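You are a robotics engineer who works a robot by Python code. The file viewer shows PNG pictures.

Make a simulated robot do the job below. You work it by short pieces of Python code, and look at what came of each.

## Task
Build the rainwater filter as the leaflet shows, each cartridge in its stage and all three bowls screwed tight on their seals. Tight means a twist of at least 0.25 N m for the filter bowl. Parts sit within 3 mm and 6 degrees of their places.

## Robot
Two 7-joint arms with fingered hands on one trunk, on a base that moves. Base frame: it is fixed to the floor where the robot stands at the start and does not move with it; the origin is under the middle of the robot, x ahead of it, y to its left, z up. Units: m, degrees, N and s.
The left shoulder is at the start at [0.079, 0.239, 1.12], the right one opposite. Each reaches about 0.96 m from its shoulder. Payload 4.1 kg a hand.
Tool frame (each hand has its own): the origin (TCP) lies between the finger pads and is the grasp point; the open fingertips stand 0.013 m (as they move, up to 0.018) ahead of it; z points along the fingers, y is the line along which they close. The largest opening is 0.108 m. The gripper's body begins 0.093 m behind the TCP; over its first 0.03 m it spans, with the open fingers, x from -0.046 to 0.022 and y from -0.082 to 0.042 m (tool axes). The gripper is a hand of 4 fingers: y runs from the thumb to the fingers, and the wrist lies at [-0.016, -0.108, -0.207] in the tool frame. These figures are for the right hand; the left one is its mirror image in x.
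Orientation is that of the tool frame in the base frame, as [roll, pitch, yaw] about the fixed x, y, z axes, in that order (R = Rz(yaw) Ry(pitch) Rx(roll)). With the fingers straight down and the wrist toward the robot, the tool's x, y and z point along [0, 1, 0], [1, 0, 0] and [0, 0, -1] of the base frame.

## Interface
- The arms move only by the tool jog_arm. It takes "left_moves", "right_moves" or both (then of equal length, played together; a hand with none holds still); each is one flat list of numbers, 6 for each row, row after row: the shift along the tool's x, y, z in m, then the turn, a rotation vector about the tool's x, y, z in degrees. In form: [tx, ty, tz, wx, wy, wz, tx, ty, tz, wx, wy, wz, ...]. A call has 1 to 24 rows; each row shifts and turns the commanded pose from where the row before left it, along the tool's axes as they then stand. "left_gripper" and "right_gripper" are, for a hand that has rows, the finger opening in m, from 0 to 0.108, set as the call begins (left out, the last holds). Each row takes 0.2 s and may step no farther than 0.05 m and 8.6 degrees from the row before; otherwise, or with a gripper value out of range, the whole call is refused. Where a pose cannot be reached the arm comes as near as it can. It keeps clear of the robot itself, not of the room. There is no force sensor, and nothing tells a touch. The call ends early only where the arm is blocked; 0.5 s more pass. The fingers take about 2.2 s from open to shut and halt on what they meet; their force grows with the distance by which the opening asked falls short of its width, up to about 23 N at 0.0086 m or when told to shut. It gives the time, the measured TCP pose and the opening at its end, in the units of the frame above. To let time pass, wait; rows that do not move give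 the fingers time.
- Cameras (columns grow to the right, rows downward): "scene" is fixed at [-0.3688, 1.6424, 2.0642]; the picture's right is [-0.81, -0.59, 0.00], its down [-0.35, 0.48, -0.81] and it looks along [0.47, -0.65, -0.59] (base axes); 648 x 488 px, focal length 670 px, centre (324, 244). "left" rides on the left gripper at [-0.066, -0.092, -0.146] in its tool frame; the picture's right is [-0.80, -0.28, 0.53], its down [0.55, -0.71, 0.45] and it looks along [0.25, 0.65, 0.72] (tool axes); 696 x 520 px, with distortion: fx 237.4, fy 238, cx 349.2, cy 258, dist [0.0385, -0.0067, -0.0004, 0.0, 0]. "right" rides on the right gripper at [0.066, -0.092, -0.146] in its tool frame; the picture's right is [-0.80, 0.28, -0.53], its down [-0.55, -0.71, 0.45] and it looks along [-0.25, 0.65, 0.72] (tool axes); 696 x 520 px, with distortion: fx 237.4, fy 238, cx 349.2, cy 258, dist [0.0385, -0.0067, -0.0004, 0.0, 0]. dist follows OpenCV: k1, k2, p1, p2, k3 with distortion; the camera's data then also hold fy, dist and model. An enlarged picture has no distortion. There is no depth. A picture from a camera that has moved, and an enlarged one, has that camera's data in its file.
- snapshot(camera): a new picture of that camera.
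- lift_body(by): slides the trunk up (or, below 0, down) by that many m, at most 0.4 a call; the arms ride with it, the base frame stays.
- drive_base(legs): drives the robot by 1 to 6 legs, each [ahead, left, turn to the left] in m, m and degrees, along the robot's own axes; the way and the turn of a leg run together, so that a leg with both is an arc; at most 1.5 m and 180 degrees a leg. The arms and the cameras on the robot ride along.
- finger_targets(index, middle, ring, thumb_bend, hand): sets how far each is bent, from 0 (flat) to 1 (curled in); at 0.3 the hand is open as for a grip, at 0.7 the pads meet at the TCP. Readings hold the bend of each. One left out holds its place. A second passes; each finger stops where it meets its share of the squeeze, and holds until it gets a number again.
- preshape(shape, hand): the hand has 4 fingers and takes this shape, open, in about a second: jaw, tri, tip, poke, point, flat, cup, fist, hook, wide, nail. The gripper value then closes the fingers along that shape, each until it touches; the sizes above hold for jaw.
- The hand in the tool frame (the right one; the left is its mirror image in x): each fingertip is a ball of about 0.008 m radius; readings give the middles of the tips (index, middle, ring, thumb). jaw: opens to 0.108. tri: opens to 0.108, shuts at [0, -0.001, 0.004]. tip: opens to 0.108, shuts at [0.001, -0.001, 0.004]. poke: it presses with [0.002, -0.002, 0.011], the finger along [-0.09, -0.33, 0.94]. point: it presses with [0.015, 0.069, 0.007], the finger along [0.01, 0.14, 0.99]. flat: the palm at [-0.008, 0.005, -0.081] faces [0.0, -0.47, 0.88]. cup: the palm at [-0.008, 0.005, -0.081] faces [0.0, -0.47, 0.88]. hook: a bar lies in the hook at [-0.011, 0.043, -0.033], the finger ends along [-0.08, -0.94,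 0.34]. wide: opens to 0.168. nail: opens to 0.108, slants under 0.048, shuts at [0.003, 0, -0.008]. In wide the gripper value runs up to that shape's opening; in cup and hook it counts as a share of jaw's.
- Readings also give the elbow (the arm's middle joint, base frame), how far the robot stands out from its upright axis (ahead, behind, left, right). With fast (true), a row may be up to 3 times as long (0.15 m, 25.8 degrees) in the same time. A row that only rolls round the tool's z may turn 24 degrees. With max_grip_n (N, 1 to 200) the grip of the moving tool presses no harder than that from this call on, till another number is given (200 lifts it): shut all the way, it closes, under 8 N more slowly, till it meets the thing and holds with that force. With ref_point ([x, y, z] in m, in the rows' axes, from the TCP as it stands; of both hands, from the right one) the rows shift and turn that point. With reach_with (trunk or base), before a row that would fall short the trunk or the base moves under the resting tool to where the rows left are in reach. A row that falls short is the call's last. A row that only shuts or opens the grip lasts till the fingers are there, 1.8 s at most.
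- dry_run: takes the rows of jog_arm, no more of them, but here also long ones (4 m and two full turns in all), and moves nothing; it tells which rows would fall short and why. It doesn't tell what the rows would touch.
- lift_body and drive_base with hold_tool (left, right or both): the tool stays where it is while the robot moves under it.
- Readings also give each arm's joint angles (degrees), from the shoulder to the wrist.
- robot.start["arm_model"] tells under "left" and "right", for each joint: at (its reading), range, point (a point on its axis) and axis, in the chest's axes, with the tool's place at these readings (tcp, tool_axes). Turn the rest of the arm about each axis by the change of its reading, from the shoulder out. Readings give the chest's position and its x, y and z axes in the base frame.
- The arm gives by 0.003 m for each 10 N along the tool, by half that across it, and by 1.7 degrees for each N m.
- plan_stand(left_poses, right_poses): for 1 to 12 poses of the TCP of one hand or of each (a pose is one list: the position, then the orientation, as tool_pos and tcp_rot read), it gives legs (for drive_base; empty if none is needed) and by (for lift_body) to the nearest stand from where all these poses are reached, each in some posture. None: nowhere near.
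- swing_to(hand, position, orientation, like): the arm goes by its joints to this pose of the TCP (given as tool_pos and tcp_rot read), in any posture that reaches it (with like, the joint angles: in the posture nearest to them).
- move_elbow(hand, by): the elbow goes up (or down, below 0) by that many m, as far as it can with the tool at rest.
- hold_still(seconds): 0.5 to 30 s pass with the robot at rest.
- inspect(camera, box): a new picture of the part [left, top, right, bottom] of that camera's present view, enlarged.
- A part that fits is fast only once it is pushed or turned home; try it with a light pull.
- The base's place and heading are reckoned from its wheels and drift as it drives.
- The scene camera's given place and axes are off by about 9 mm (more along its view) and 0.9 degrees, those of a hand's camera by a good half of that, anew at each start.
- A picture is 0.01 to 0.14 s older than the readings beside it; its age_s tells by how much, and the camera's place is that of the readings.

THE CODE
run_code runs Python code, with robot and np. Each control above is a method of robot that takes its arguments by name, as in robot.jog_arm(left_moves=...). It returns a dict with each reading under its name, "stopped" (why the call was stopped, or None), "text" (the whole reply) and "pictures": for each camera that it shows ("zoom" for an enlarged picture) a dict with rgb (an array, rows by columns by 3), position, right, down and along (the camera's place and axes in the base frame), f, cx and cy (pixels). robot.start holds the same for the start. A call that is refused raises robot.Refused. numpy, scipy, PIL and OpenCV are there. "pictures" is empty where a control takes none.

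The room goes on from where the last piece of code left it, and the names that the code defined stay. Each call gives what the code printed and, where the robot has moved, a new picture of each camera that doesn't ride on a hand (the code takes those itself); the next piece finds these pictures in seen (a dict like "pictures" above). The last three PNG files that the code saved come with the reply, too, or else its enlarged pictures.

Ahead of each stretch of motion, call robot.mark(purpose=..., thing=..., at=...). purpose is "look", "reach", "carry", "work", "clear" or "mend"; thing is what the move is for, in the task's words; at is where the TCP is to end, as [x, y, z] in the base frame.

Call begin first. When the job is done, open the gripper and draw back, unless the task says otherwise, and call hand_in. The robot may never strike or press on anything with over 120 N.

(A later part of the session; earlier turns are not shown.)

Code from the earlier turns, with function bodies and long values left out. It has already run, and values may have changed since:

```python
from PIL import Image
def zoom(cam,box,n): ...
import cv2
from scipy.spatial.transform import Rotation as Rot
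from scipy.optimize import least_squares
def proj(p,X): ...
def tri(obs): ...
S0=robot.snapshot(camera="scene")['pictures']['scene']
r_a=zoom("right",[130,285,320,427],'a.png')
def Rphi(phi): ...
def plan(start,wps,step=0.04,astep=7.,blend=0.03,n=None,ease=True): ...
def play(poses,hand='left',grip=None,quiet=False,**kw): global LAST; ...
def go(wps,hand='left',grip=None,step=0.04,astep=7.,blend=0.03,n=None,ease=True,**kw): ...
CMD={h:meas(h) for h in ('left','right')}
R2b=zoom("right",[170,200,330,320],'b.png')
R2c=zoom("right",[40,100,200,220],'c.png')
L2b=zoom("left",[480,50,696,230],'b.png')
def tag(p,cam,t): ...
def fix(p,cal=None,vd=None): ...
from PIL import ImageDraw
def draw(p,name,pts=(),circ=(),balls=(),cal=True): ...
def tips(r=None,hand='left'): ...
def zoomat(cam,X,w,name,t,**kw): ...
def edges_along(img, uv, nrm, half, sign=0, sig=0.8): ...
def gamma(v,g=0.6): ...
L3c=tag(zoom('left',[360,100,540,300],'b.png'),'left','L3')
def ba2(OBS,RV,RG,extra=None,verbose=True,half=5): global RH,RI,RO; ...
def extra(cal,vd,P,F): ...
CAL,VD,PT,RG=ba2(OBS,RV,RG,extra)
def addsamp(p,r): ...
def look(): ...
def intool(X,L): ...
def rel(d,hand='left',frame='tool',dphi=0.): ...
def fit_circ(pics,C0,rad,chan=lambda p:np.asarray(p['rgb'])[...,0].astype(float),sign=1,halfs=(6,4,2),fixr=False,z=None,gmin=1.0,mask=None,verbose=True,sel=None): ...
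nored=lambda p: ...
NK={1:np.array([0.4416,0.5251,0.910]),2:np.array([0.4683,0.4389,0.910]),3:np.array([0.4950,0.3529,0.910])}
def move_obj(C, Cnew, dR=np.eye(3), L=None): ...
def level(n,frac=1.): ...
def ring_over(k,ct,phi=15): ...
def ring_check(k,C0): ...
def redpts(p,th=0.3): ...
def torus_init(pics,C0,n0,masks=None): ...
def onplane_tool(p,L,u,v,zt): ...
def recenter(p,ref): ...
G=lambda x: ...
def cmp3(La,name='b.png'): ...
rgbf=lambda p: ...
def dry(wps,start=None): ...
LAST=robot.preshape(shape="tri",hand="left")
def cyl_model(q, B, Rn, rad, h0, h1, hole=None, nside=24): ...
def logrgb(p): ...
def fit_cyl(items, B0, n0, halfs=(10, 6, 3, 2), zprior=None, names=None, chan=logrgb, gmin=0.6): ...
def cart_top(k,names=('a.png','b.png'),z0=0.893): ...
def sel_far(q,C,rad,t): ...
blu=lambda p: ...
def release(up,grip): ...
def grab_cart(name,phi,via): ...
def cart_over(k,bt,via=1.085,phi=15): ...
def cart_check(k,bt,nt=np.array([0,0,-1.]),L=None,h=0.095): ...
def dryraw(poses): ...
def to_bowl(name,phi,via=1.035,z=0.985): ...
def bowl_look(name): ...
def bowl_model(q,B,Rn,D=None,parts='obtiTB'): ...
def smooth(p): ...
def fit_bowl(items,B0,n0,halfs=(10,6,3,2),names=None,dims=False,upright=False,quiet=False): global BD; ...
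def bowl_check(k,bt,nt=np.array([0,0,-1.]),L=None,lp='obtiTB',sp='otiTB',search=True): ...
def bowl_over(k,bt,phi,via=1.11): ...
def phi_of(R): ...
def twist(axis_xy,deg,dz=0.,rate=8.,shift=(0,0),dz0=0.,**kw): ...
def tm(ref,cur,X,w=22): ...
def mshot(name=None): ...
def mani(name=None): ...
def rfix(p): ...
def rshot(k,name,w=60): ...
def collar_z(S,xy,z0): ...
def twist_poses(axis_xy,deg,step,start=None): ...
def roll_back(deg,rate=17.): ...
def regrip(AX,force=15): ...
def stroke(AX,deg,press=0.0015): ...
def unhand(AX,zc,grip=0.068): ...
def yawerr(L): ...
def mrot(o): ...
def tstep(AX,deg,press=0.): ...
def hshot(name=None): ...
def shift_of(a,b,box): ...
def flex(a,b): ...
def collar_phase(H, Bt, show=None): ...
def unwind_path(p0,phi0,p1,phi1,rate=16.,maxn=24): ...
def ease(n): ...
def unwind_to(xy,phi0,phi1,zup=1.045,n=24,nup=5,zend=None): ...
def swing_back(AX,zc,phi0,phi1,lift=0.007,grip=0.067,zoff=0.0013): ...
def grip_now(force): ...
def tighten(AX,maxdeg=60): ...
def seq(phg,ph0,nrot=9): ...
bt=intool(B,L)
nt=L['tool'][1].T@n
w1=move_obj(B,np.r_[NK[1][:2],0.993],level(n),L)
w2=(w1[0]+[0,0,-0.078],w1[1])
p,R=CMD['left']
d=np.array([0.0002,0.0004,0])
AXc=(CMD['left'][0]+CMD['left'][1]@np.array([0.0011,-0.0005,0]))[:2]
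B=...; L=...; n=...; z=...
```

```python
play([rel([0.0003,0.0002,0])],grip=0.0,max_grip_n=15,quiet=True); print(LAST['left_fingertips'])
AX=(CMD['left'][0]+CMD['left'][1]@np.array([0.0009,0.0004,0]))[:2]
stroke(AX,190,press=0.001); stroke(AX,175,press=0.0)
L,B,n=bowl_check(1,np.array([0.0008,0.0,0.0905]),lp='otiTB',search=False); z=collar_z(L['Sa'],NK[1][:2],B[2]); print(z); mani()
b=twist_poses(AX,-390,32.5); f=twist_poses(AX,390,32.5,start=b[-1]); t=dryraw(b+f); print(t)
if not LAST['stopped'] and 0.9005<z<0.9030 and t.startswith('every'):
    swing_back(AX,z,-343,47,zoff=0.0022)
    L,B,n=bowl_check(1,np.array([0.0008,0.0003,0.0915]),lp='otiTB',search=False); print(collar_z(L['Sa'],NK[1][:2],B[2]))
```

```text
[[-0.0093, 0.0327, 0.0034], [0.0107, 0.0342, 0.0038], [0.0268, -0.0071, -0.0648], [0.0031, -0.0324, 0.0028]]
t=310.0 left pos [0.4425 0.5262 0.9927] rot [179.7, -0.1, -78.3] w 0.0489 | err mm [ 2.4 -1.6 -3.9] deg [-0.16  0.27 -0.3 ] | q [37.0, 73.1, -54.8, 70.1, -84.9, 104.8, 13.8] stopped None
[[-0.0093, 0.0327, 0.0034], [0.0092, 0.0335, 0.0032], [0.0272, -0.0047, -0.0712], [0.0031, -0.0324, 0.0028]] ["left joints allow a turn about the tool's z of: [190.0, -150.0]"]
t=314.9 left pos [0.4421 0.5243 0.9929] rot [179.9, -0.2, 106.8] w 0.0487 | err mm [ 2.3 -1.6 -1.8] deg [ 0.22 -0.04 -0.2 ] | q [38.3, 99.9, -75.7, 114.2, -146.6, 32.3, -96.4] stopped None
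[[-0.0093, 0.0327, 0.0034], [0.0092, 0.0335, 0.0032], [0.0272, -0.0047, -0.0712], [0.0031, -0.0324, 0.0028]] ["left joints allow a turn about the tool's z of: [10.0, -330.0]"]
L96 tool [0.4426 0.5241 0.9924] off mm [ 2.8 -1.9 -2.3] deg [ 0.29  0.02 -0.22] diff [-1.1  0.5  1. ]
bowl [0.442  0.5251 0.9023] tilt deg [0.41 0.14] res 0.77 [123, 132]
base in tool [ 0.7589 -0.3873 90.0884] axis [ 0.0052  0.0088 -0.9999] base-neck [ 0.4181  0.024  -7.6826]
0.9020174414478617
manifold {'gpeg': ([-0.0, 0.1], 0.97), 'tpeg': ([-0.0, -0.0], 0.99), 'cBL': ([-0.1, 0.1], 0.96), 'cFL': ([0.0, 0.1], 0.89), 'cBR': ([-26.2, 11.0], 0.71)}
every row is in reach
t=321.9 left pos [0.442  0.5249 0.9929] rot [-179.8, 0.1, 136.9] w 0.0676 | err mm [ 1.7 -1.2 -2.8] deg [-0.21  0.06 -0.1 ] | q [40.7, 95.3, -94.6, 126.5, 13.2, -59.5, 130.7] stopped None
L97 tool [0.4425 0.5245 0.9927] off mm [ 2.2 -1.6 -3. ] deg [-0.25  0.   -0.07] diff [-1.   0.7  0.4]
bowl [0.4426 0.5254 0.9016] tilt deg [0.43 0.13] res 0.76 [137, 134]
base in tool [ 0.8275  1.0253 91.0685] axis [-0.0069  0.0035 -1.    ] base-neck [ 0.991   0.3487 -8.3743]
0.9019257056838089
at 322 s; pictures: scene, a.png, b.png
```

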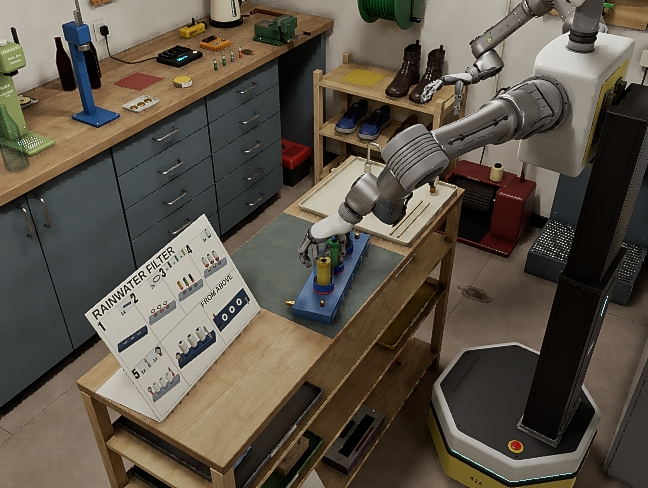

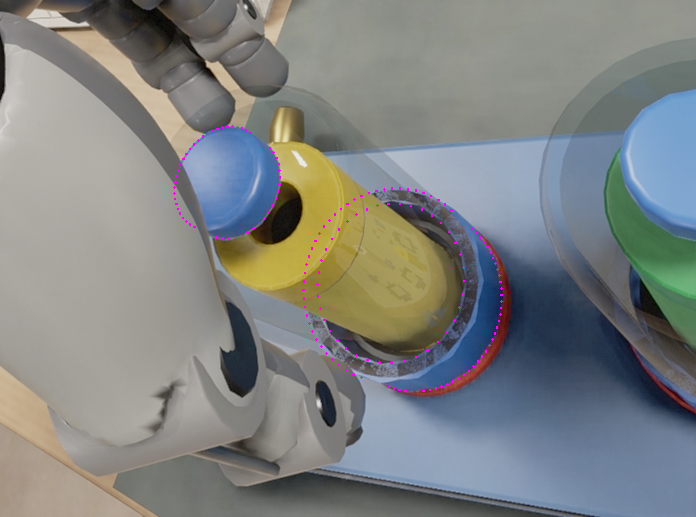

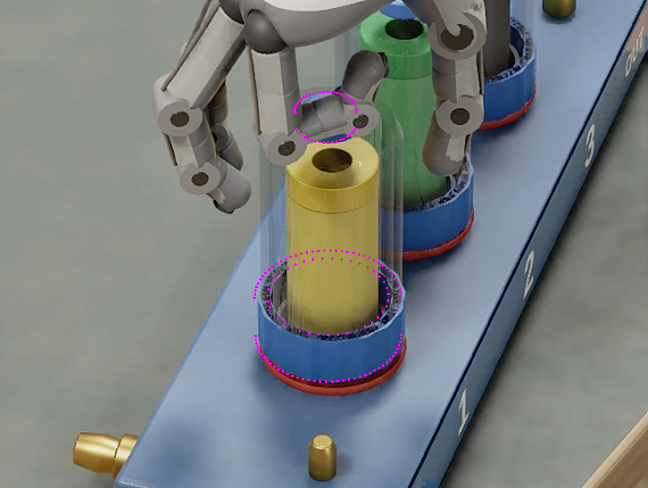

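```python
play([rel([0.0,0.0005,0])],grip=0.0,max_grip_n=18,quiet=True); print(LAST['left_fingertips'])
AX=(CMD['left'][0]+CMD['left'][1]@np.array([0.0008,0.0004,0]))[:2]
stroke(AX,190,press=0.001); stroke(AX,170,press=0.0)
L,y1,tot=tighten(AX,maxdeg=36)
L,B,n=bowl_check(1,np.array([0.0008,0.0,0.0905]),L=L,lp='otiTB',search=False); print(collar_z(L['Sa'],NK[1][:2],B[2])); Ra=rshot(1,'c.png')
```

```text
[[-0.0102, 0.0313, 0.0044], [0.0102, 0.0326, 0.0041], [0.0272, -0.0063, -0.0652], [0.0023, -0.0324, 0.0028]]
t=328.8 left pos [0.4423 0.5263 0.9891] rot [-180.0, 0.0, -53.3] w 0.0467 | err mm [ 2.1 -1.9 -3.5] deg [ 0.  -0.  -0.3] | q [33.4, 74.4, -53.9, 65.9, -72.2, 97.8, 29.8] stopped None
[[-0.0097, 0.0308, 0.0046], [0.0087, 0.0335, 0.0054], [0.0275, -0.0057, -0.0709], [0.0023, -0.0324, 0.0028]] ["left joints allow a turn about the tool's z of: [220.0, -130.0]"]
t=333.7 left pos [0.4438 0.524  0.9881] rot [179.8, 0.1, 136.8] w 0.0474 | err mm [ 3.2 -2.5 -2.6] deg [ 0.08 -0.21 -0.2 ] | q [41.9, 93.9, -75.6, 116.6, -144.8, 58.8, -71.6] stopped None
[[-0.0089, 0.0313, 0.0035], [0.0087, 0.0335, 0.0054], [0.0275, -0.0057, -0.0709], [0.0023, -0.0324, 0.0028]] ["left joints allow a turn about the tool's z of: [50.0, -300.0]"]
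L98 tool [0.4438 0.5244 0.9886] off mm [ 3.2 -2.1 -2.1] deg [ 0.06 -0.19 -0.24] diff [-0.1 -0.8 -0.9]
base -0.23968447184595684
manifold {'gpeg': ([-0.1, 0.2], 0.89), 'tpeg': ([-0.0, -0.0], 0.99), 'cBL': ([-0.0, 0.0], 0.99), 'cFL': ([0.0, 0.2], 0.89), 'cBR': ([10.2, 14.0], 0.68)}
L99 tool [0.4433 0.5236 0.9881] off mm [ 2.7 -2.9 -2.5] deg [ 0.19  0.02 -0.28] diff [ 0.4  0.6 -0. ]
manifold {'gpeg': ([-0.1, 0.2], 0.92), 'tpeg': ([-0.0, -0.0], 0.99), 'cBL': ([-0.0, 0.1], 0.98), 'cFL': ([0.0, 0.2], 0.89), 'cBR': ([-31.0, -22.1], 0.75)}
   phi 42.5 yawerr -0.28 tips x [-9.   8.7  2.3] y [ 32.8  33.5 -32.4] mrot 0.01 None
L100 tool [0.4433 0.5231 0.9878] off mm [ 2.8 -3.3 -2.8] deg [0.2  0.02 0.21] diff [0.4 1.4 0.4]
manifold {'gpeg': ([-0.1, 0.1], 0.94), 'tpeg': ([-0.0, -0.0], 0.99), 'cBL': ([-0.0, 0.1], 0.98), 'cFL': ([0.0, 0.2], 0.88), 'cBR': ([-31.5, -16.8], 0.73)}
   phi 38.0 yawerr 0.21 tips x [-9.   8.7  2.3] y [ 32.8  33.5 -32.4] mrot 0.01 None
L101 tool [0.4431 0.524  0.9881] off mm [ 2.6 -2.4 -2.5] deg [ 0.21 -0.07  0.25] diff [ 0.4 -0.4 -0.5]
manifold {'gpeg': ([-0.1, 0.1], 0.96), 'tpeg': ([-0.0, -0.0], 0.99), 'cBL': ([-0.0, 0.1], 0.97), 'cFL': ([0.0, 0.2], 0.88), 'cBR': ([-30.2, -9.9], 0.71)}
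   phi 35.5 yawerr 0.25 tips x [-9.   8.7  2.3] y [ 32.8  33.5 -32.4] mrot 0.01 None
turned 11.538299021107761 lag 0.5051582277514195 Nm 0.29715189867730557
bowl [0.4414 0.5257 0.8987] tilt deg [ 0.59 -0.14] res 0.68 [130, 131]
base in tool [ 2.1714 -0.6511 89.4584] axis [-0.0059  0.0101 -0.9999] base-neck [ -0.1728   0.6187 -11.3277]
0.8983722602333631
at 336 s; pictures: scene, a.png, b.png, c.png
```

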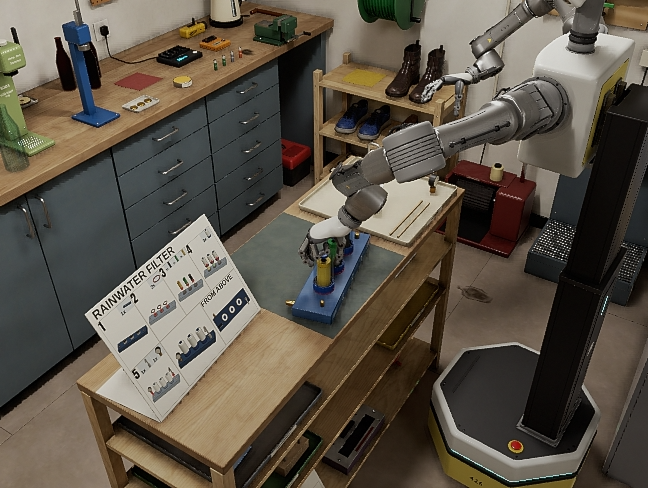

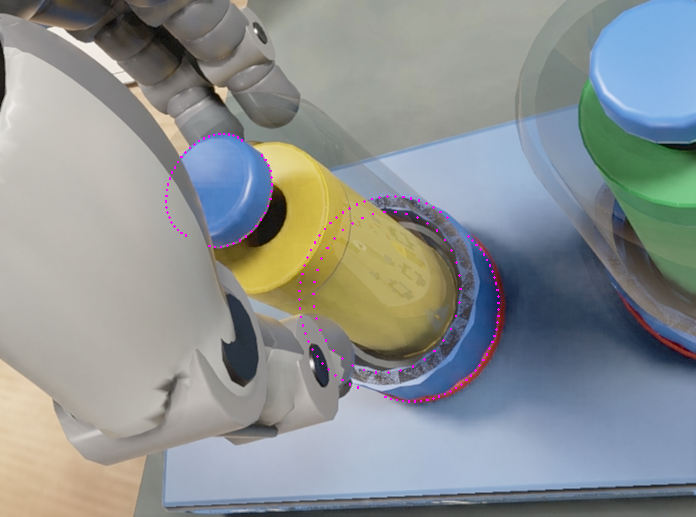

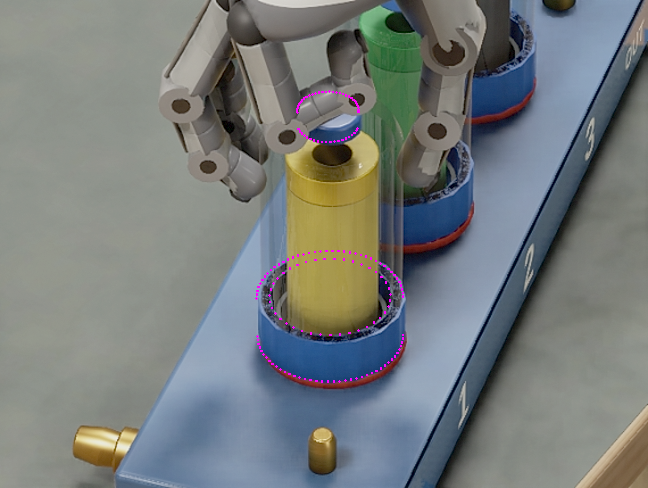

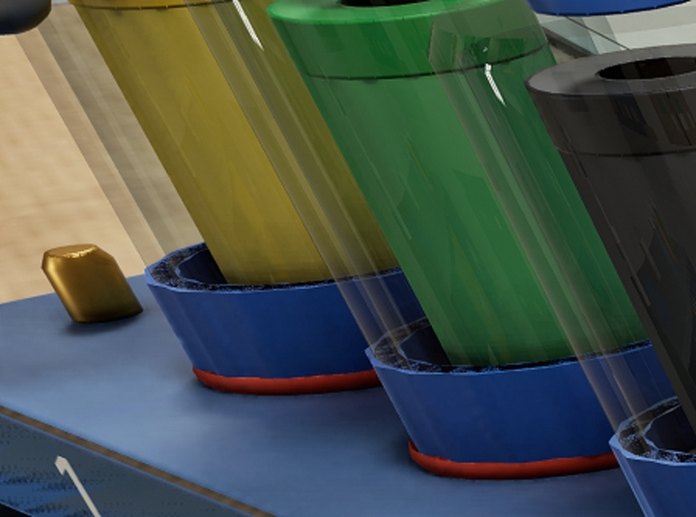

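```python
for i in range(4):
    L,o,ft=tstep(AX,3.0); y1=yawerr(L)
    if y1+0.26>0.92 or np.linalg.norm(o['gpeg'][0])>0.002 or LAST['stopped']: break
print('lag',y1+0.26)
```

```text
L102 tool [0.4434 0.5235 0.9878] off mm [ 3.  -3.  -2.8] deg [ 0.25 -0.    0.33] diff [-0.2  0.3  0. ]
manifold {'gpeg': ([-0.1, 0.1], 0.95), 'tpeg': ([-0.0, -0.0], 0.99), 'cBL': ([-0.1, 0.1], 0.97), 'cFL': ([0.0, 0.2], 0.89), 'cBR': ([-31.1, -8.7], 0.7)}
   phi 32.5 yawerr 0.33 tips x [-9.   9.5  2.3] y [ 32.8  32.9 -32.4] mrot 0.0 None
L103 tool [0.4433 0.5223 0.9879] off mm [ 2.9 -4.1 -2.6] deg [0.27 0.07 0.84] diff [-0.6  0.5  0.9]
manifold {'gpeg': ([-0.1, 0.1], 0.96), 'tpeg': ([-0.0, -0.0], 0.99), 'cBL': ([-0.1, 0.1], 0.96), 'cFL': ([0.0, 0.2], 0.89), 'cBR': ([-31.1, -4.7], 0.7)}
   phi 29.5 yawerr 0.84 tips x [-9.   9.5  2.3] y [ 32.8  32.9 -32.4] mrot 0.0 None
lag 1.1025843686157568
at 337 s; pictures: scene, 830_zoom.png, 833_zoom.png
```

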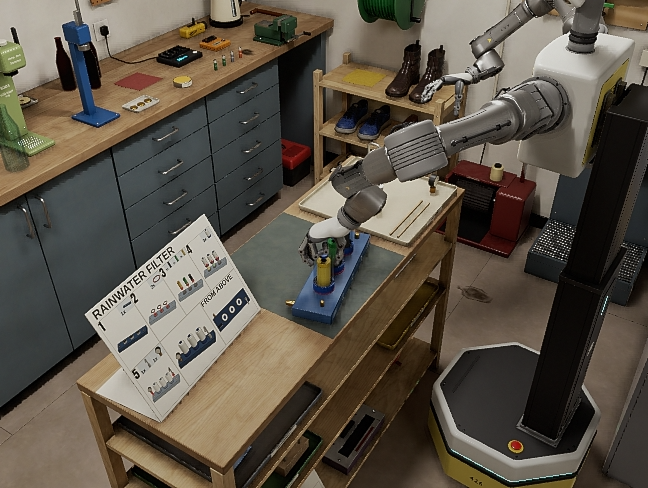

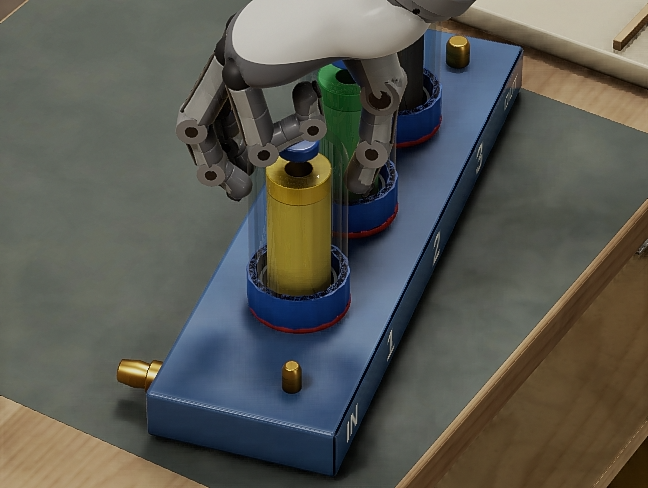

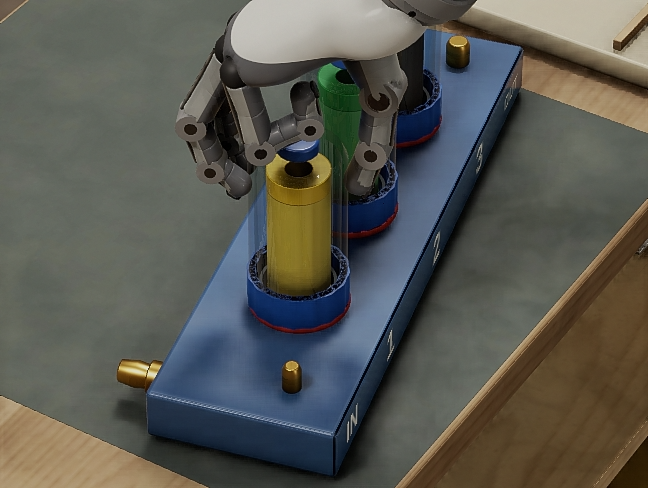

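```python
robot.mark(purpose="clear",thing="third filter bowl",at=[0.442,0.525,1.04])
p,R=CMD['left']; play([(p+[0,0,0.0005],R),(p+[0,0,0.001],R),(p+[0,0,0.001],R)],grip=0.07)
L=look(); print('spring back',y1-yawerr(L),'Nm',(y1-yawerr(L))/1.7)
Rt1=tag(zoom('right',[260,228,350,305],'a.png'),'right','R2'); Rg1=tag(zoom('right',[110,330,190,395],'b.png'),'right','R2')
# leaflet, top-view panel, rectified
Z=tag(robot.inspect(camera='scene',box=[200,283,262,338])['pictures']['zoom'],'scene','s')
A=tri([(fix(S0),205.5,214.5),(fix(R2c),407,122)])[0]; Bf=tri([(fix(S0),262,307),(fix(R2c),300,497)])[0]; Cf=tri([(fix(S0),160,422),(fix(R2c),116,402)]); print(Cf); Cf=Cf[0]
ex=(Bf-Cf); ex/=np.linalg.norm(ex); ey=(A-Bf); print('corner angle',np.degrees(np.arccos(ex@ey/np.linalg.norm(ey)))); ey-=ex*(ex@ey); ey/=np.linalg.norm(ey)
U,V=np.meshgrid(np.linspace(-0.17,0.01,900),np.linspace(0.15,-0.01,800)); X=Bf+U[...,None]*ex+V[...,None]*ey
uv=proj(fix(Z),X.reshape(-1,3)).reshape(800,900,2).astype(np.float32)-.5
Image.fromarray(G(cv2.remap(np.asarray(Z['rgb']).astype(np.uint8),uv[...,0],uv[...,1],cv2.INTER_CUBIC))).save('c.png')
```

```text
t=339.1 left pos [0.4433 0.5241 0.988 ] rot [179.9, -0.1, 119.4] w 0.071 | err mm [ 2.9 -2.3 -3.5] deg [ 0.14 -0.04 -0.06] | q [40.8, 97.3, -77.2, 115.9, -148.2, 44.2, -84.0] stopped None
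L104 tool [0.4436 0.5247 0.9878] off mm [ 3.2 -1.8 -3.7] deg [ 0.22 -0.01 -0.02] diff [-0.6 -1.1  0.3]
spring back 0.8643661404012696 Nm 0.5084506708242762
(array([0.4868, 1.08  , 0.8623]), [1.6, 1.6])
corner angle 90.76339529774752
at 339 s; pictures: scene, a.png, b.png, c.png
```

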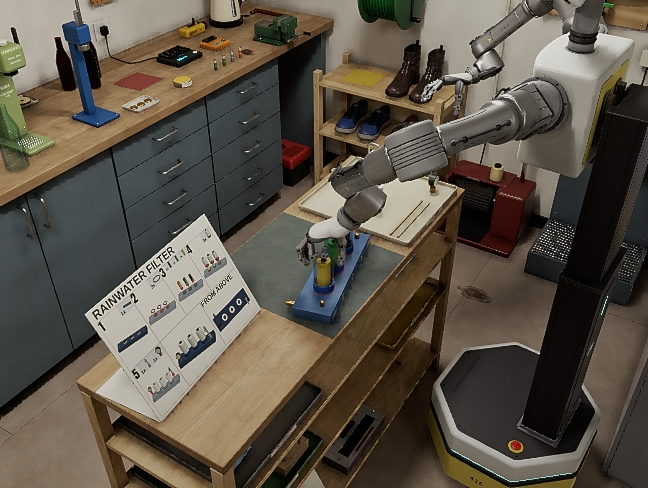

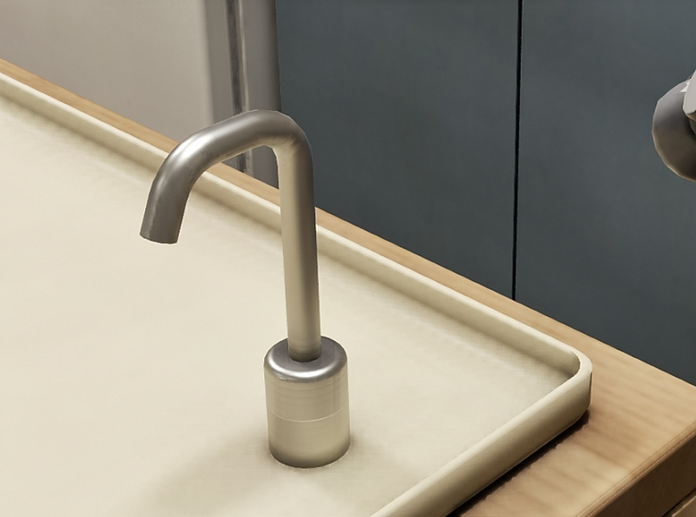

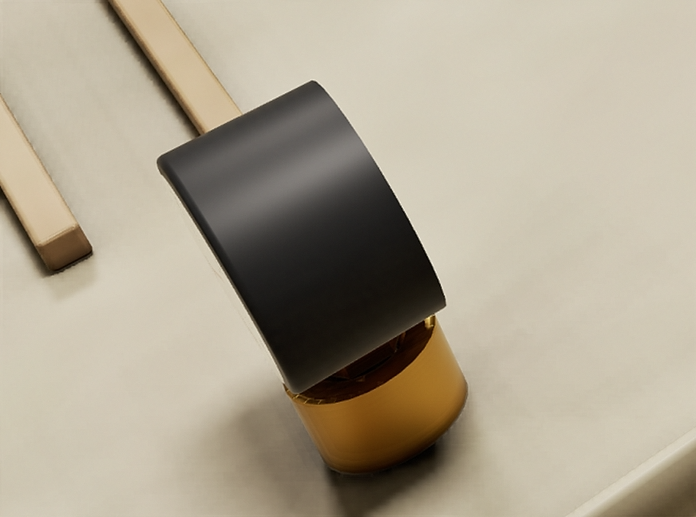

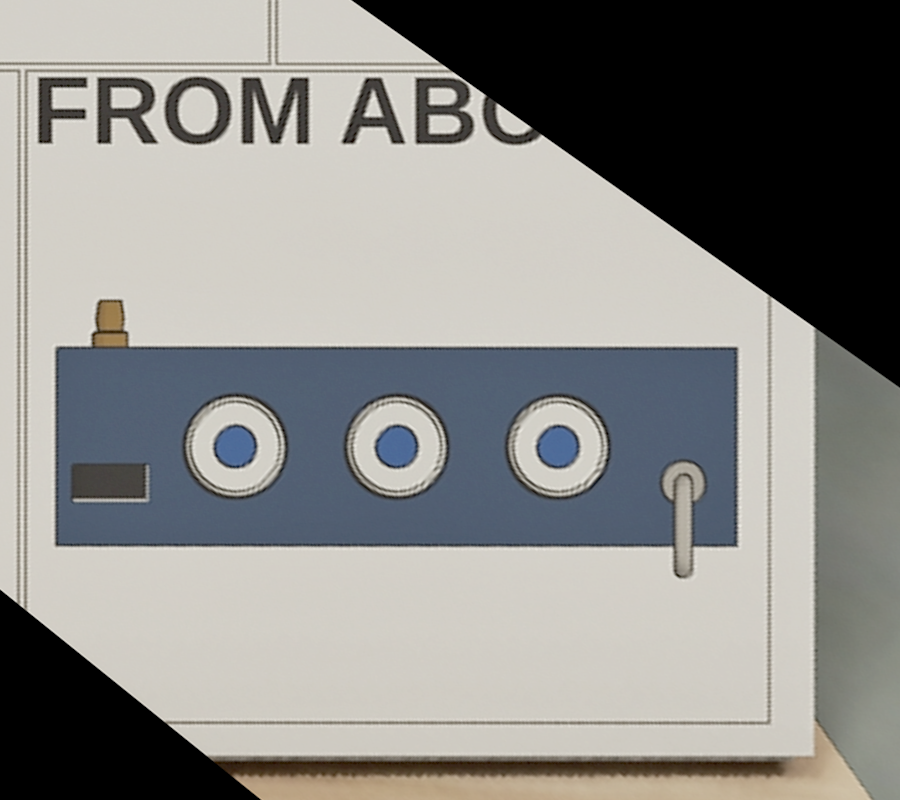

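```python
Rt1=rfix(Rt1); Rg1=rfix(Rg1)
Bt_,nt_=fit_cyl([(L2b,0.012,0,0.03,None),(R2b,0.012,0,0.03,None),(L3c,0.012,0,0.03,None),(r_a,0.012,0,0.03,None)],np.array([0.708,-0.1078,0.8644]),[0,0,1.],halfs=(6,3,2),zprior=0.8644,names=[None,None,'a.png',None])
E=tri([(fix(L2b),456.5,104.5),(fix(R2b),457.5,270.5),(fix(r_a),588.5,358.5)])[0]; d=E[:2]-Bt_[:2]; psi=np.degrees(np.arctan2(d[1],d[0])); print('spout dir',psi,np.linalg.norm(d))
u_=np.r_[d/np.linalg.norm(d),0]; nn=np.cross(u_,[0,0,1])
def planeview(p,O,u,name,ext=(-0.03,0.07,0,0.135),sc=6000):
    U,V=np.meshgrid(np.arange(ext[0],ext[1],1/sc),np.arange(ext[3],ext[2],-1/sc)); X=O+U[...,None]*u+V[...,None]*np.array([0,0,1.])
    uv=proj(fix(p),X.reshape(-1,3)).reshape(*U.shape,2).astype(np.float32)-.5
    im=G(cv2.remap(np.asarray(p['rgb']).astype(np.uint8),uv[...,0],uv[...,1],cv2.INTER_CUBIC)).copy()
    for a in np.arange(ext[0],ext[1],0.01): im[::4,min(int(round((a-ext[0])*sc)),im.shape[1]-1)]=[255,0,0] if abs(a)<1e-6 else [0,0,255]
    for a in np.arange(ext[2]+0.01,ext[3],0.01): im[int(round((ext[3]-a)*sc)),::4]=[255,0,0] if abs(a-0.1)<1e-6 else [0,0,255]
    Image.fromarray(im).save(name)
planeview(L2b,np.r_[Bt_[:2],0.8644],u_,'b.png')
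Sg=zoomat('scene',np.array([0.47,-0.135,0.895]),45,'c.png','s')
```

```text
cyl [ 0.7078 -0.1076  0.8638] tilt deg [ 2.01 -0.46] res 0.63 [78, 78, 77, 78]
spout dir -175.95902040981431 0.047803178316473634
at 339 s; pictures: a.png, b.png, c.png
```

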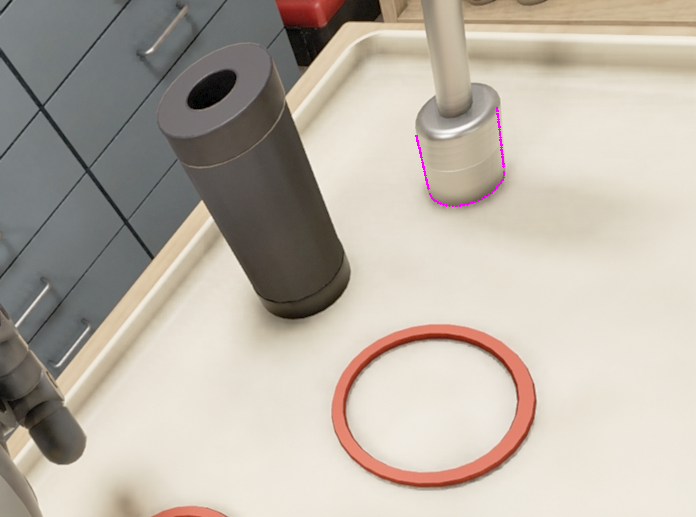

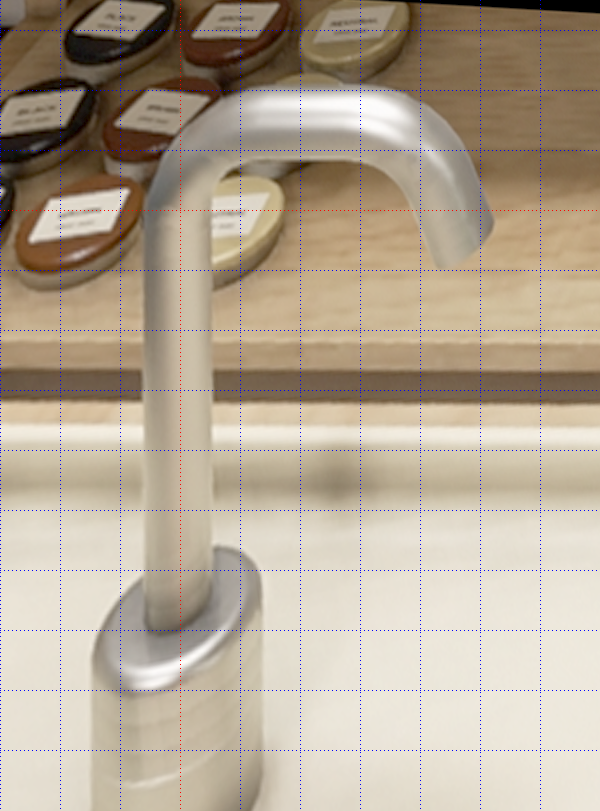

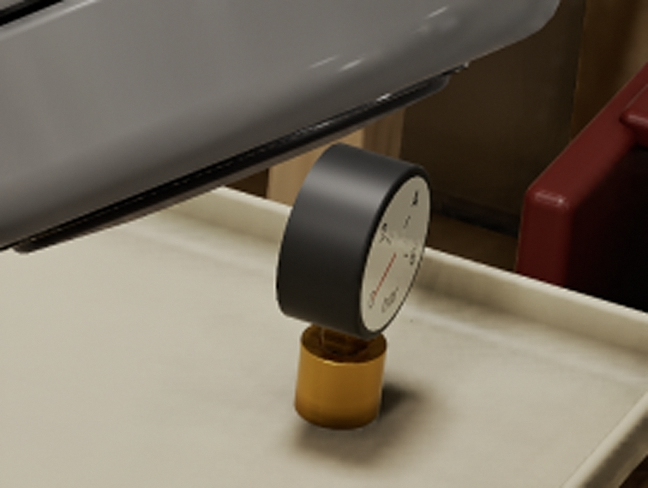

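```python
TAP=np.array([0.7080,-0.1078,0.8644]); TPEG=PT['tpeg'].copy(); GPEG=PT['gpeg'].copy()
d13=NK[3][:2]-NK[1][:2]; FRONT=np.degrees(np.arctan2(d13[1],d13[0]))-90; print('front',FRONT, 'corners',np.degrees(np.arctan2(*(PT['cFR']-PT['cFL'])[[1,0]]))-90)
ph=phi_of(CMD['left'][1])-360; Rg=Rphi(-86); tg=TAP+[0,0,0.097]-Rg@np.array([0.0003,0.0025,0])-np.array([0.0015,-0.003,-0.003])
ps=unwind_to(tg[:2],ph,-86,zend=1.03); print(ph,dryraw(ps))
print(dryraw(ps[1::2]+[(tg,Rg),(tg+[0,0,0.05],Rg),(np.r_[TPEG[:2],1.04],Rphi(-73)),(np.r_[TPEG[:2],0.985],Rphi(-73))]))
```

```text
front -162.77109995629797 corners -162.77192930349764
-330.53829902110766 every row is in reach
every row is in reach
at 339 s; pictures: scene
```

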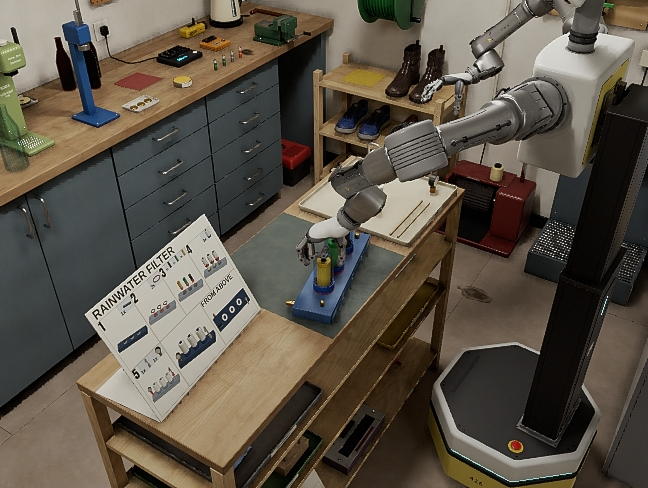

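```python
robot.mark(purpose="reach",thing="tap",at=[0.708,-0.1078,0.9614])
play(ps,fast=True)
go([(tg,Rg)],step=0.018,grip=0.034); print(LAST['left_fingertips'])
L=look(); T=tips()
CL=np.array([[0,0.034],[0,0.06],[0,0.095],[0.0015,0.105],[0.007,0.112],[0.016,0.1145],[0.030,0.1145],[0.039,0.1115],[0.0445,0.104],[0.0478,0.095]])
def tap_pts(B,Rn): return B+CL[:,0:1]*Rn[:,0]+CL[:,1:2]*Rn[:,2]
Rtap=Rot.from_euler('z',psi,degrees=True).as_matrix()
La=zoomat('left',TAP+[-0.015,0,0.075],230,'a.png',L['tag'],pts=tap_pts(TAP,Rtap),circ=[(TAP,0.012),(TAP+[0,0,0.034],0.012)])
Ra=zoomat('right',TAP+[-0.015,0,0.07],120,'b.png','R2'); draw(rfix(Ra),'b.png',pts=tap_pts(TAP,Rtap),balls=[(T[0],0.0073),(T[1],0.0073),(T[3],0.0085)])
Sa=zoomat('scene',NK[2]+[0,0,0.04],120,'c.png','s')
print(intool(TAP+[0,0,0.093],L)*1000)
```

```text
t=345.1 left pos [ 0.7065 -0.1065  1.0248] rot [-179.8, 0.0, 3.4] w 0.071 | err mm [ 0.5 -4.2 -5.2] deg [ 0.2   0.01 -0.6 ] | q [74.1, 14.0, -79.8, 36.0, -58.9, 53.0, 112.5] stopped None
t=347.3 left pos [ 0.7061 -0.1054  0.9602] rot [-179.8, 0.0, 3.5] w 0.0352 | err mm [ 0.1 -3.1 -4.2] deg [ 0.2   0.01 -0.5 ] | q [69.6, 7.7, -79.3, 24.4, -56.8, 52.6, 103.1] stopped None
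[[-0.0083, 0.025, 0.0039], [0.0097, 0.0249, 0.0034], [0.027, -0.0088, -0.0596], [0.0017, -0.0247, 0.0026]]
L105 tool [ 0.7061 -0.1051  0.9599] off mm [ 0.1 -2.8 -4.5] deg [ 0.15 -0.03 -0.51] diff [-0.1 -0.6  0.5]
[1.6921 2.8121 2.5417]
at 347 s; pictures: scene, a.png, b.png, c.png
```

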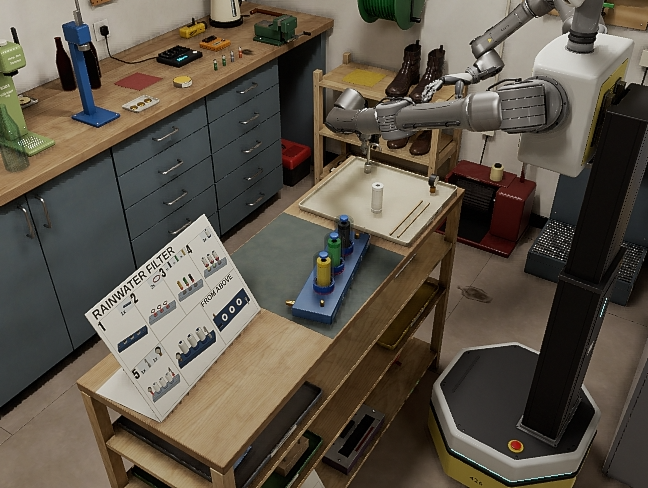

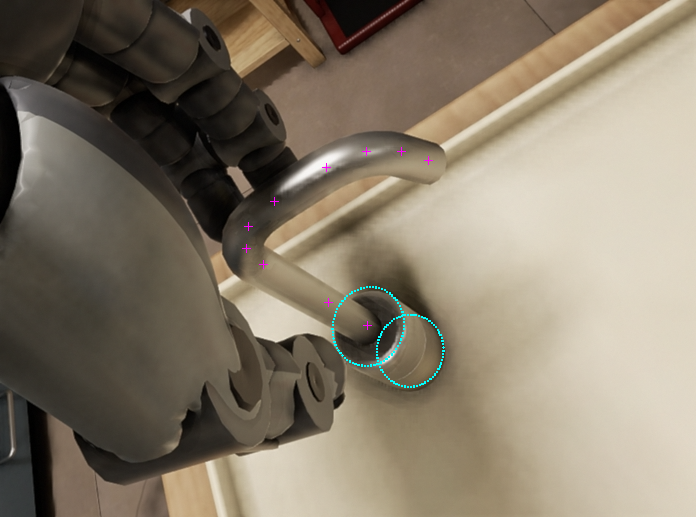

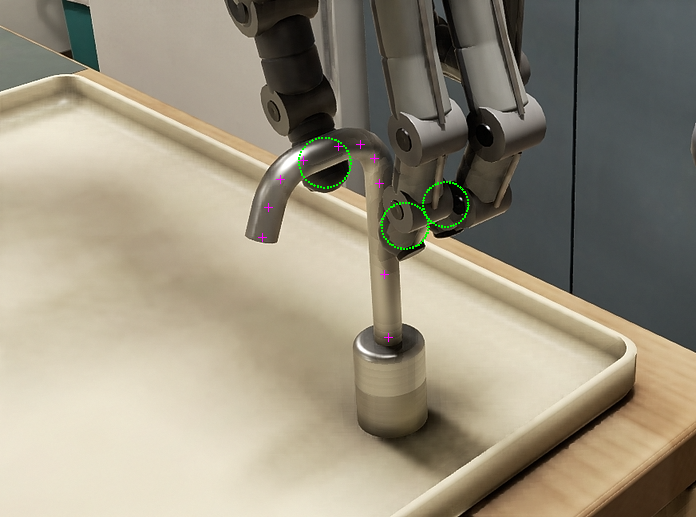

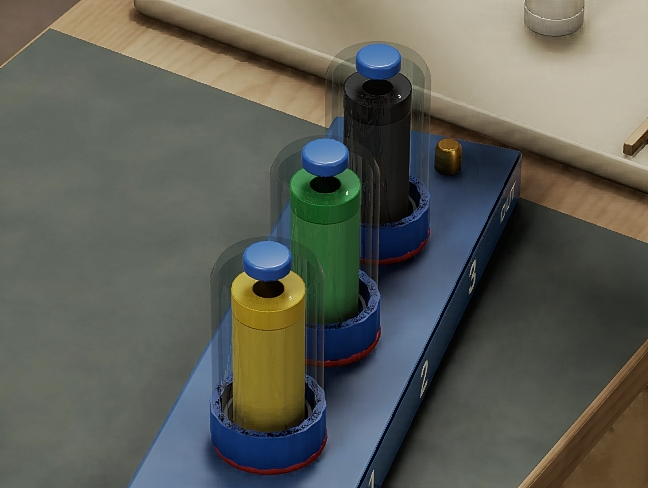

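```python
from scipy.interpolate import CubicSpline
def tap_line(CLp):
    s=np.r_[0,np.cumsum(np.linalg.norm(np.diff(CLp,axis=0),axis=1))]; cs=CubicSpline(s,CLp); t=np.linspace(0.006,s[-1]-0.002,46); return cs(t),cs(t,1)
def tap_model(q,B,Rn,CLp=None,rt=0.005,base=True):
    c,dc=tap_line(CL if CLp is None else CLp); P=B+c[:,0:1]*Rn[:,0]+c[:,1:2]*Rn[:,2]; Tn=dc[:,0:1]*Rn[:,0]+dc[:,1:2]*Rn[:,2]
    v=P-q['position']; s=np.cross(Tn,v); s/=np.linalg.norm(s,axis=1)[:,None]
    PP=np.r_[P+rt*s,P-rt*s]; TT=np.r_[Tn,Tn]; uv=proj(q,PP); tg=proj(q,PP+1e-4*TT)-uv; nr=np.stack([tg[:,1],-tg[:,0]],1); nr/=np.linalg.norm(nr,axis=1)[:,None]
    if base:
        u2,n2=cyl_model(q,B,Rn,0.012,0,0.032,None,nside=10); uv=np.r_[uv,u2]; nr=np.r_[nr,n2]
    return uv,nr
def fit_rigid(model,pics,B0,R0_,halfs=(8,5,3,2),names=None,quiet=False,nextra=0,extra0=None,wextra=1.):
    Q=[fix(p) for p in pics]; IM=[smooth(p) for p in pics]; x=np.r_[B0,0,0,0,np.zeros(nextra)]
    RN=lambda x:Rot.from_rotvec(x[3:6]).as_matrix()@R0_
    M=(lambda q,x:model(q,x[:3],RN(x),extra0+x[6:].reshape(extra0.shape))) if nextra else (lambda q,x:model(q,x[:3],RN(x)))
    for half in halfs:
        O=[]
        for q,im in zip(Q,IM):
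            uv,nr=M(q,x); e,ok,g=edges_along(im,uv,nr,half); O.append((e,ok&(g>0.5),g))
        def res(x):
            out=[]
            for q,(e,ok,g) in zip(Q,O):
                uv,nr=M(q,x); out.append(((e-uv)*nr).sum(1)[ok])
            return np.concatenate(out+[x[6:]*1000*wextra])
        s=least_squares(res,x,loss='cauchy',f_scale=max(0.8,half/5),x_scale=[.001]*3+[.02]*3+[.001]*nextra,max_nfev=25); x=s.x
    R=RN(x)
    if not quiet: print('fit',np.round(x[:3],4),'tilt',np.round(np.degrees(R[:2,2]),2),'yaw',round(np.degrees(np.arctan2(R[1,0],R[0,0])),2),'res',round(np.median(np.abs(s.fun)),2),[int(o[1].sum()) for o in O])
    if names:
        for q,p,nm in zip(Q,pics,names):
            if not nm: continue
            im=Image.fromarray(G(np.asarray(p['rgb']))); d=ImageDraw.Draw(im); uv,_=M(q,x)
            for a in uv-.5: d.ellipse([a[0]-.8,a[1]-.8,a[0]+.8,a[1]+.8],fill=(255,0,255))
            im.save(nm)
    return x[:3],R,sum(np.minimum(o[2]*o[1],3).sum() for o in O),x[6:]
CL=np.array([[0,0.034],[0,0.05],[0,0.07],[0,0.085],[0,0.096],[0.0015,0.105],[0.007,0.112],[0.016,0.1145],[0.023,0.1145],[0.030,0.1145],[0.039,0.1115],[0.0445,0.104],[0.0478,0.095]])
o=fit_rigid(tap_model,[L2b,R2b,r_a,L3c],TAP,Rtap,halfs=(5,3,2),nextra=CL.size,extra0=CL.copy(),wextra=1.5,names=['a.png',None,None,None]); CL=CL+o[3].reshape(CL.shape); print(np.round(CL*1000,1).tolist())
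TAP2,Rtap2=o[:2]
o=fit_rigid(tap_model,[La,rfix(Ra)],TAP2,Rtap2,names=['b.png','c.png']); print(intool(o[0]+o[1][:,2]*0.093,L)*1000)
o=fit_rigid(tap_model,[La],TAP2,Rtap2); print(intool(o[0]+o[1][:,2]*0.093,L)*1000)
```

```text
fit [ 0.708  -0.1076  0.8637] tilt [ 0.27 -0.09] yaw -176.38 res 0.32 [139, 142, 141, 73]
[[-0.2, 34.0], [0.2, 50.0], [0.1, 70.0], [0.1, 85.0], [0.3, 96.0], [1.4, 105.0], [6.9, 112.2], [16.0, 115.3], [23.0, 115.1], [30.0, 115.2], [39.4, 111.7], [44.6, 104.0], [48.1, 95.1]]
fit [ 0.708  -0.1068  0.8638] tilt [ 0.44 -0.35] yaw -176.26 res 0.52 [138, 131]
[2.4735 2.4608 3.1609]
fit [ 0.708  -0.1066  0.8644] tilt [ 0.36 -0.32] yaw -176.17 res 0.45 [138]
[2.3171 2.1295 2.5867]
at 347 s; pictures: a.png, b.png, c.png
```

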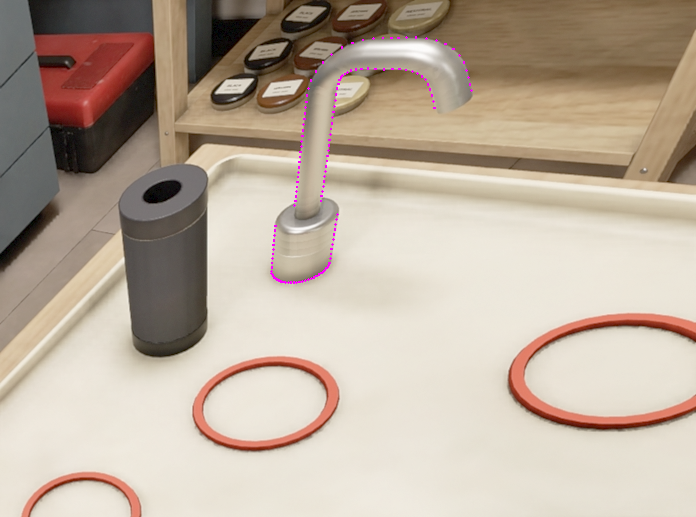

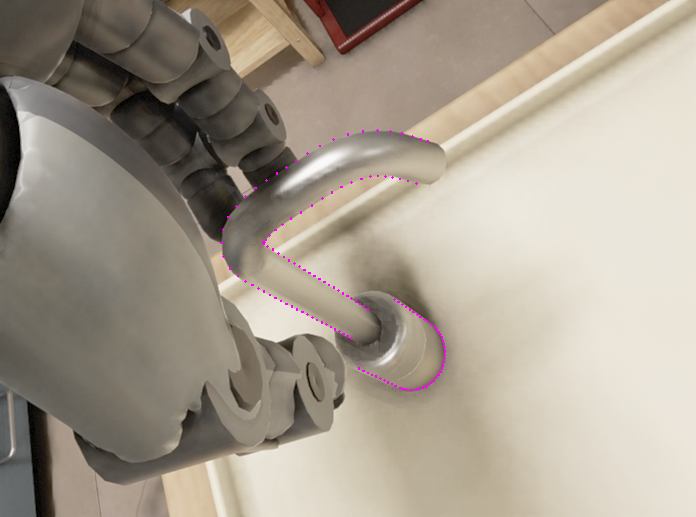

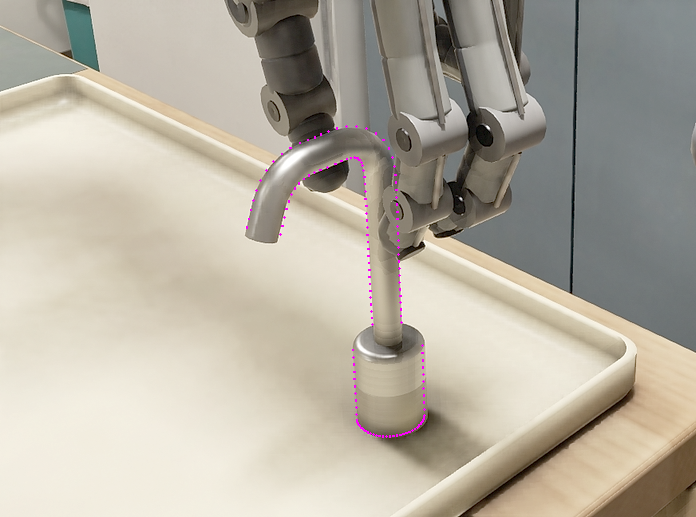

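```python
play([rel([0.0018,0.0,-0.0005])],grip=0.0,max_grip_n=15); print(LAST['left_fingertips'])
L=look()
La=zoomat('left',TAP+[-0.015,0,0.075],230,'a.png',L['tag']); Ra=rfix(zoomat('right',TAP+[-0.015,0,0.07],120,'b.png','R2'))
o=fit_rigid(tap_model,[La,Ra],o[0],o[1],halfs=(14,8,5,3,2),names=['a.png','b.png']); print(intool(o[0]+o[1][:,2]*0.093,L)*1000)
```

```text
t=348.0 left pos [ 0.7072 -0.1061  0.9603] rot [-179.8, 0.1, 3.4] w 0.0256 | err mm [-0.6 -3.9 -4.6] deg [ 0.19  0.11 -0.6 ] | q [69.6, 7.2, -79.2, 23.3, -56.5, 53.0, 102.5] stopped None
[[-0.0094, 0.019, 0.0042], [0.0091, 0.0187, 0.0042], [0.027, -0.0088, -0.0596], [0.0007, -0.0193, 0.0034]]
L106 tool [ 0.7071 -0.1053  0.9605] off mm [-0.7 -3.1 -4.4] deg [ 0.14  0.02 -0.57] diff [ 0.2 -1.7 -0.4]
fit [ 0.7081 -0.1069  0.8638] tilt [-0.11  0.22] yaw -174.04 res 0.54 [135, 129]
[0.7373 1.3779 3.6509]
at 349 s; pictures: scene, a.png, b.png
```

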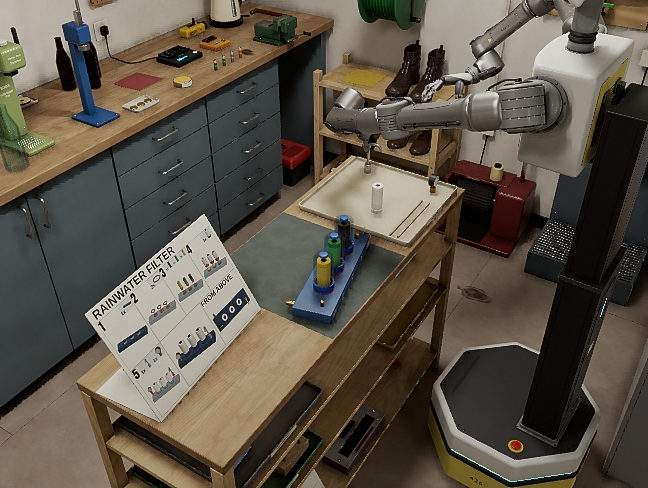

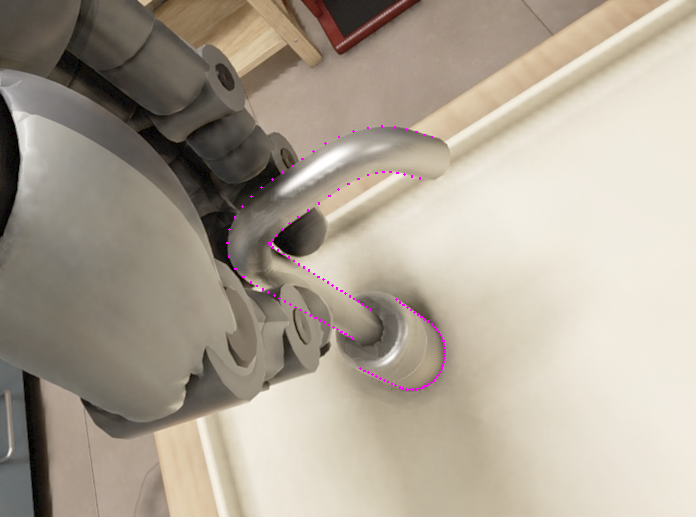

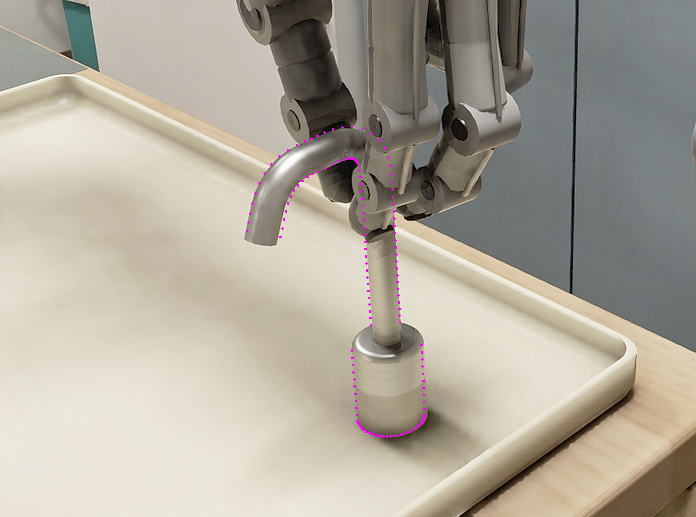

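```python
robot.mark(purpose="carry",thing="tap",at=[0.4966,0.2802,0.99])
def inhand(o,L): P,R=L['tool']; return R.T@(o[0]-P),R.T@o[1]
bt,Rbt=inhand(o,L)
RT=Rot.from_euler('z',FRONT,degrees=True).as_matrix()
Rg=RT@Rbt.T; print(phi_of(Rg),Rg[:,2])
Rg=Rphi(phi_of(Rg)); tg=np.r_[TPEG[:2],0.917]-Rg@bt-np.array([0.001,-0.002,-0.003])
p,R=CMD['left']
ps=plan(CMD['left'],[(np.r_[p[:2],1.07],R),(np.r_[tg[:2],1.07],Rg),(tg,Rg)],blend=[0.05,0.03]); t=dryraw(ps); print(len(ps),t)
def tap_check(bt,Rbt,halfs=(16,10,5,3,2),L=None):
    L=L or look(); P,R=L['tool']; B0=P+R@bt; R1=R@Rbt
    La=zoomat('left',B0+R1@[0.012,0,0.07],230,'a.png',L['tag']); Ra=rfix(zoomat('right',B0+R1@[0.015,0,0.055],110,'b.png','R2'))
    Sa=zoomat('scene',B0+R1@[0.015,0,0.05],100,'c.png','s')
    o=fit_rigid(tap_model,[La],B0,R1,halfs=halfs)
    o=fit_rigid(tap_model,[La,Sa],o[0],o[1],halfs=(5,3,2),names=['a.png','c.png']); L.update(La=La,Sa=Sa,Ra=Ra)
    print('in tool',np.round(inhand(o,L)[0]*1000,1),'base-peg',np.round((o[0]-TPEG)*1000,1),'yaw err',round(np.degrees(np.arctan2(o[1][1,0],o[1][0,0]))-FRONT,2)); return L,o
if t.startswith('every'):
    play(ps); print(LAST['left_fingertips'])
    L,o=tap_check(bt,Rbt)
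```

```text
-75.29929800562279 [-0.0036  0.0057 -1.    ]
16 every row is in reach
t=353.2 left pos [0.495  0.2809 1.0131] rot [-179.9, 0.0, 14.2] w 0.0 | err mm [ 0.8 -2.9 -3.5] deg [ 0.1   0.02 -0.5 ] | q [48.7, 78.3, -78.8, 101.5, -59.7, 35.4, 111.7] stopped None
[[-0.009, 0.0019, 0.0036], [0.0098, 0.0006, 0.0028], [0.0273, -0.0045, -0.0705], [-0.0014, -0.0044, 0.002]]
L107 tool [0.4945 0.2811 1.0132] off mm [ 0.3 -2.7 -3.5] deg [ 0.12  0.08 -0.54] diff [ 1.1 -0.4 -0.2]
fit [0.4998 0.2778 0.9171] tilt [-3.94  0.94] yaw -167.0 res 0.54 [97]
fit [0.4993 0.2771 0.9186] tilt [-3.74  1.56] yaw -167.98 res 0.71 [98, 95]
in tool [ 3.8  5.3 94.6] base-peg [ 2.7 -3.   8.9] yaw err -5.21
at 353 s; pictures: scene, b.png, a.png, c.png
```

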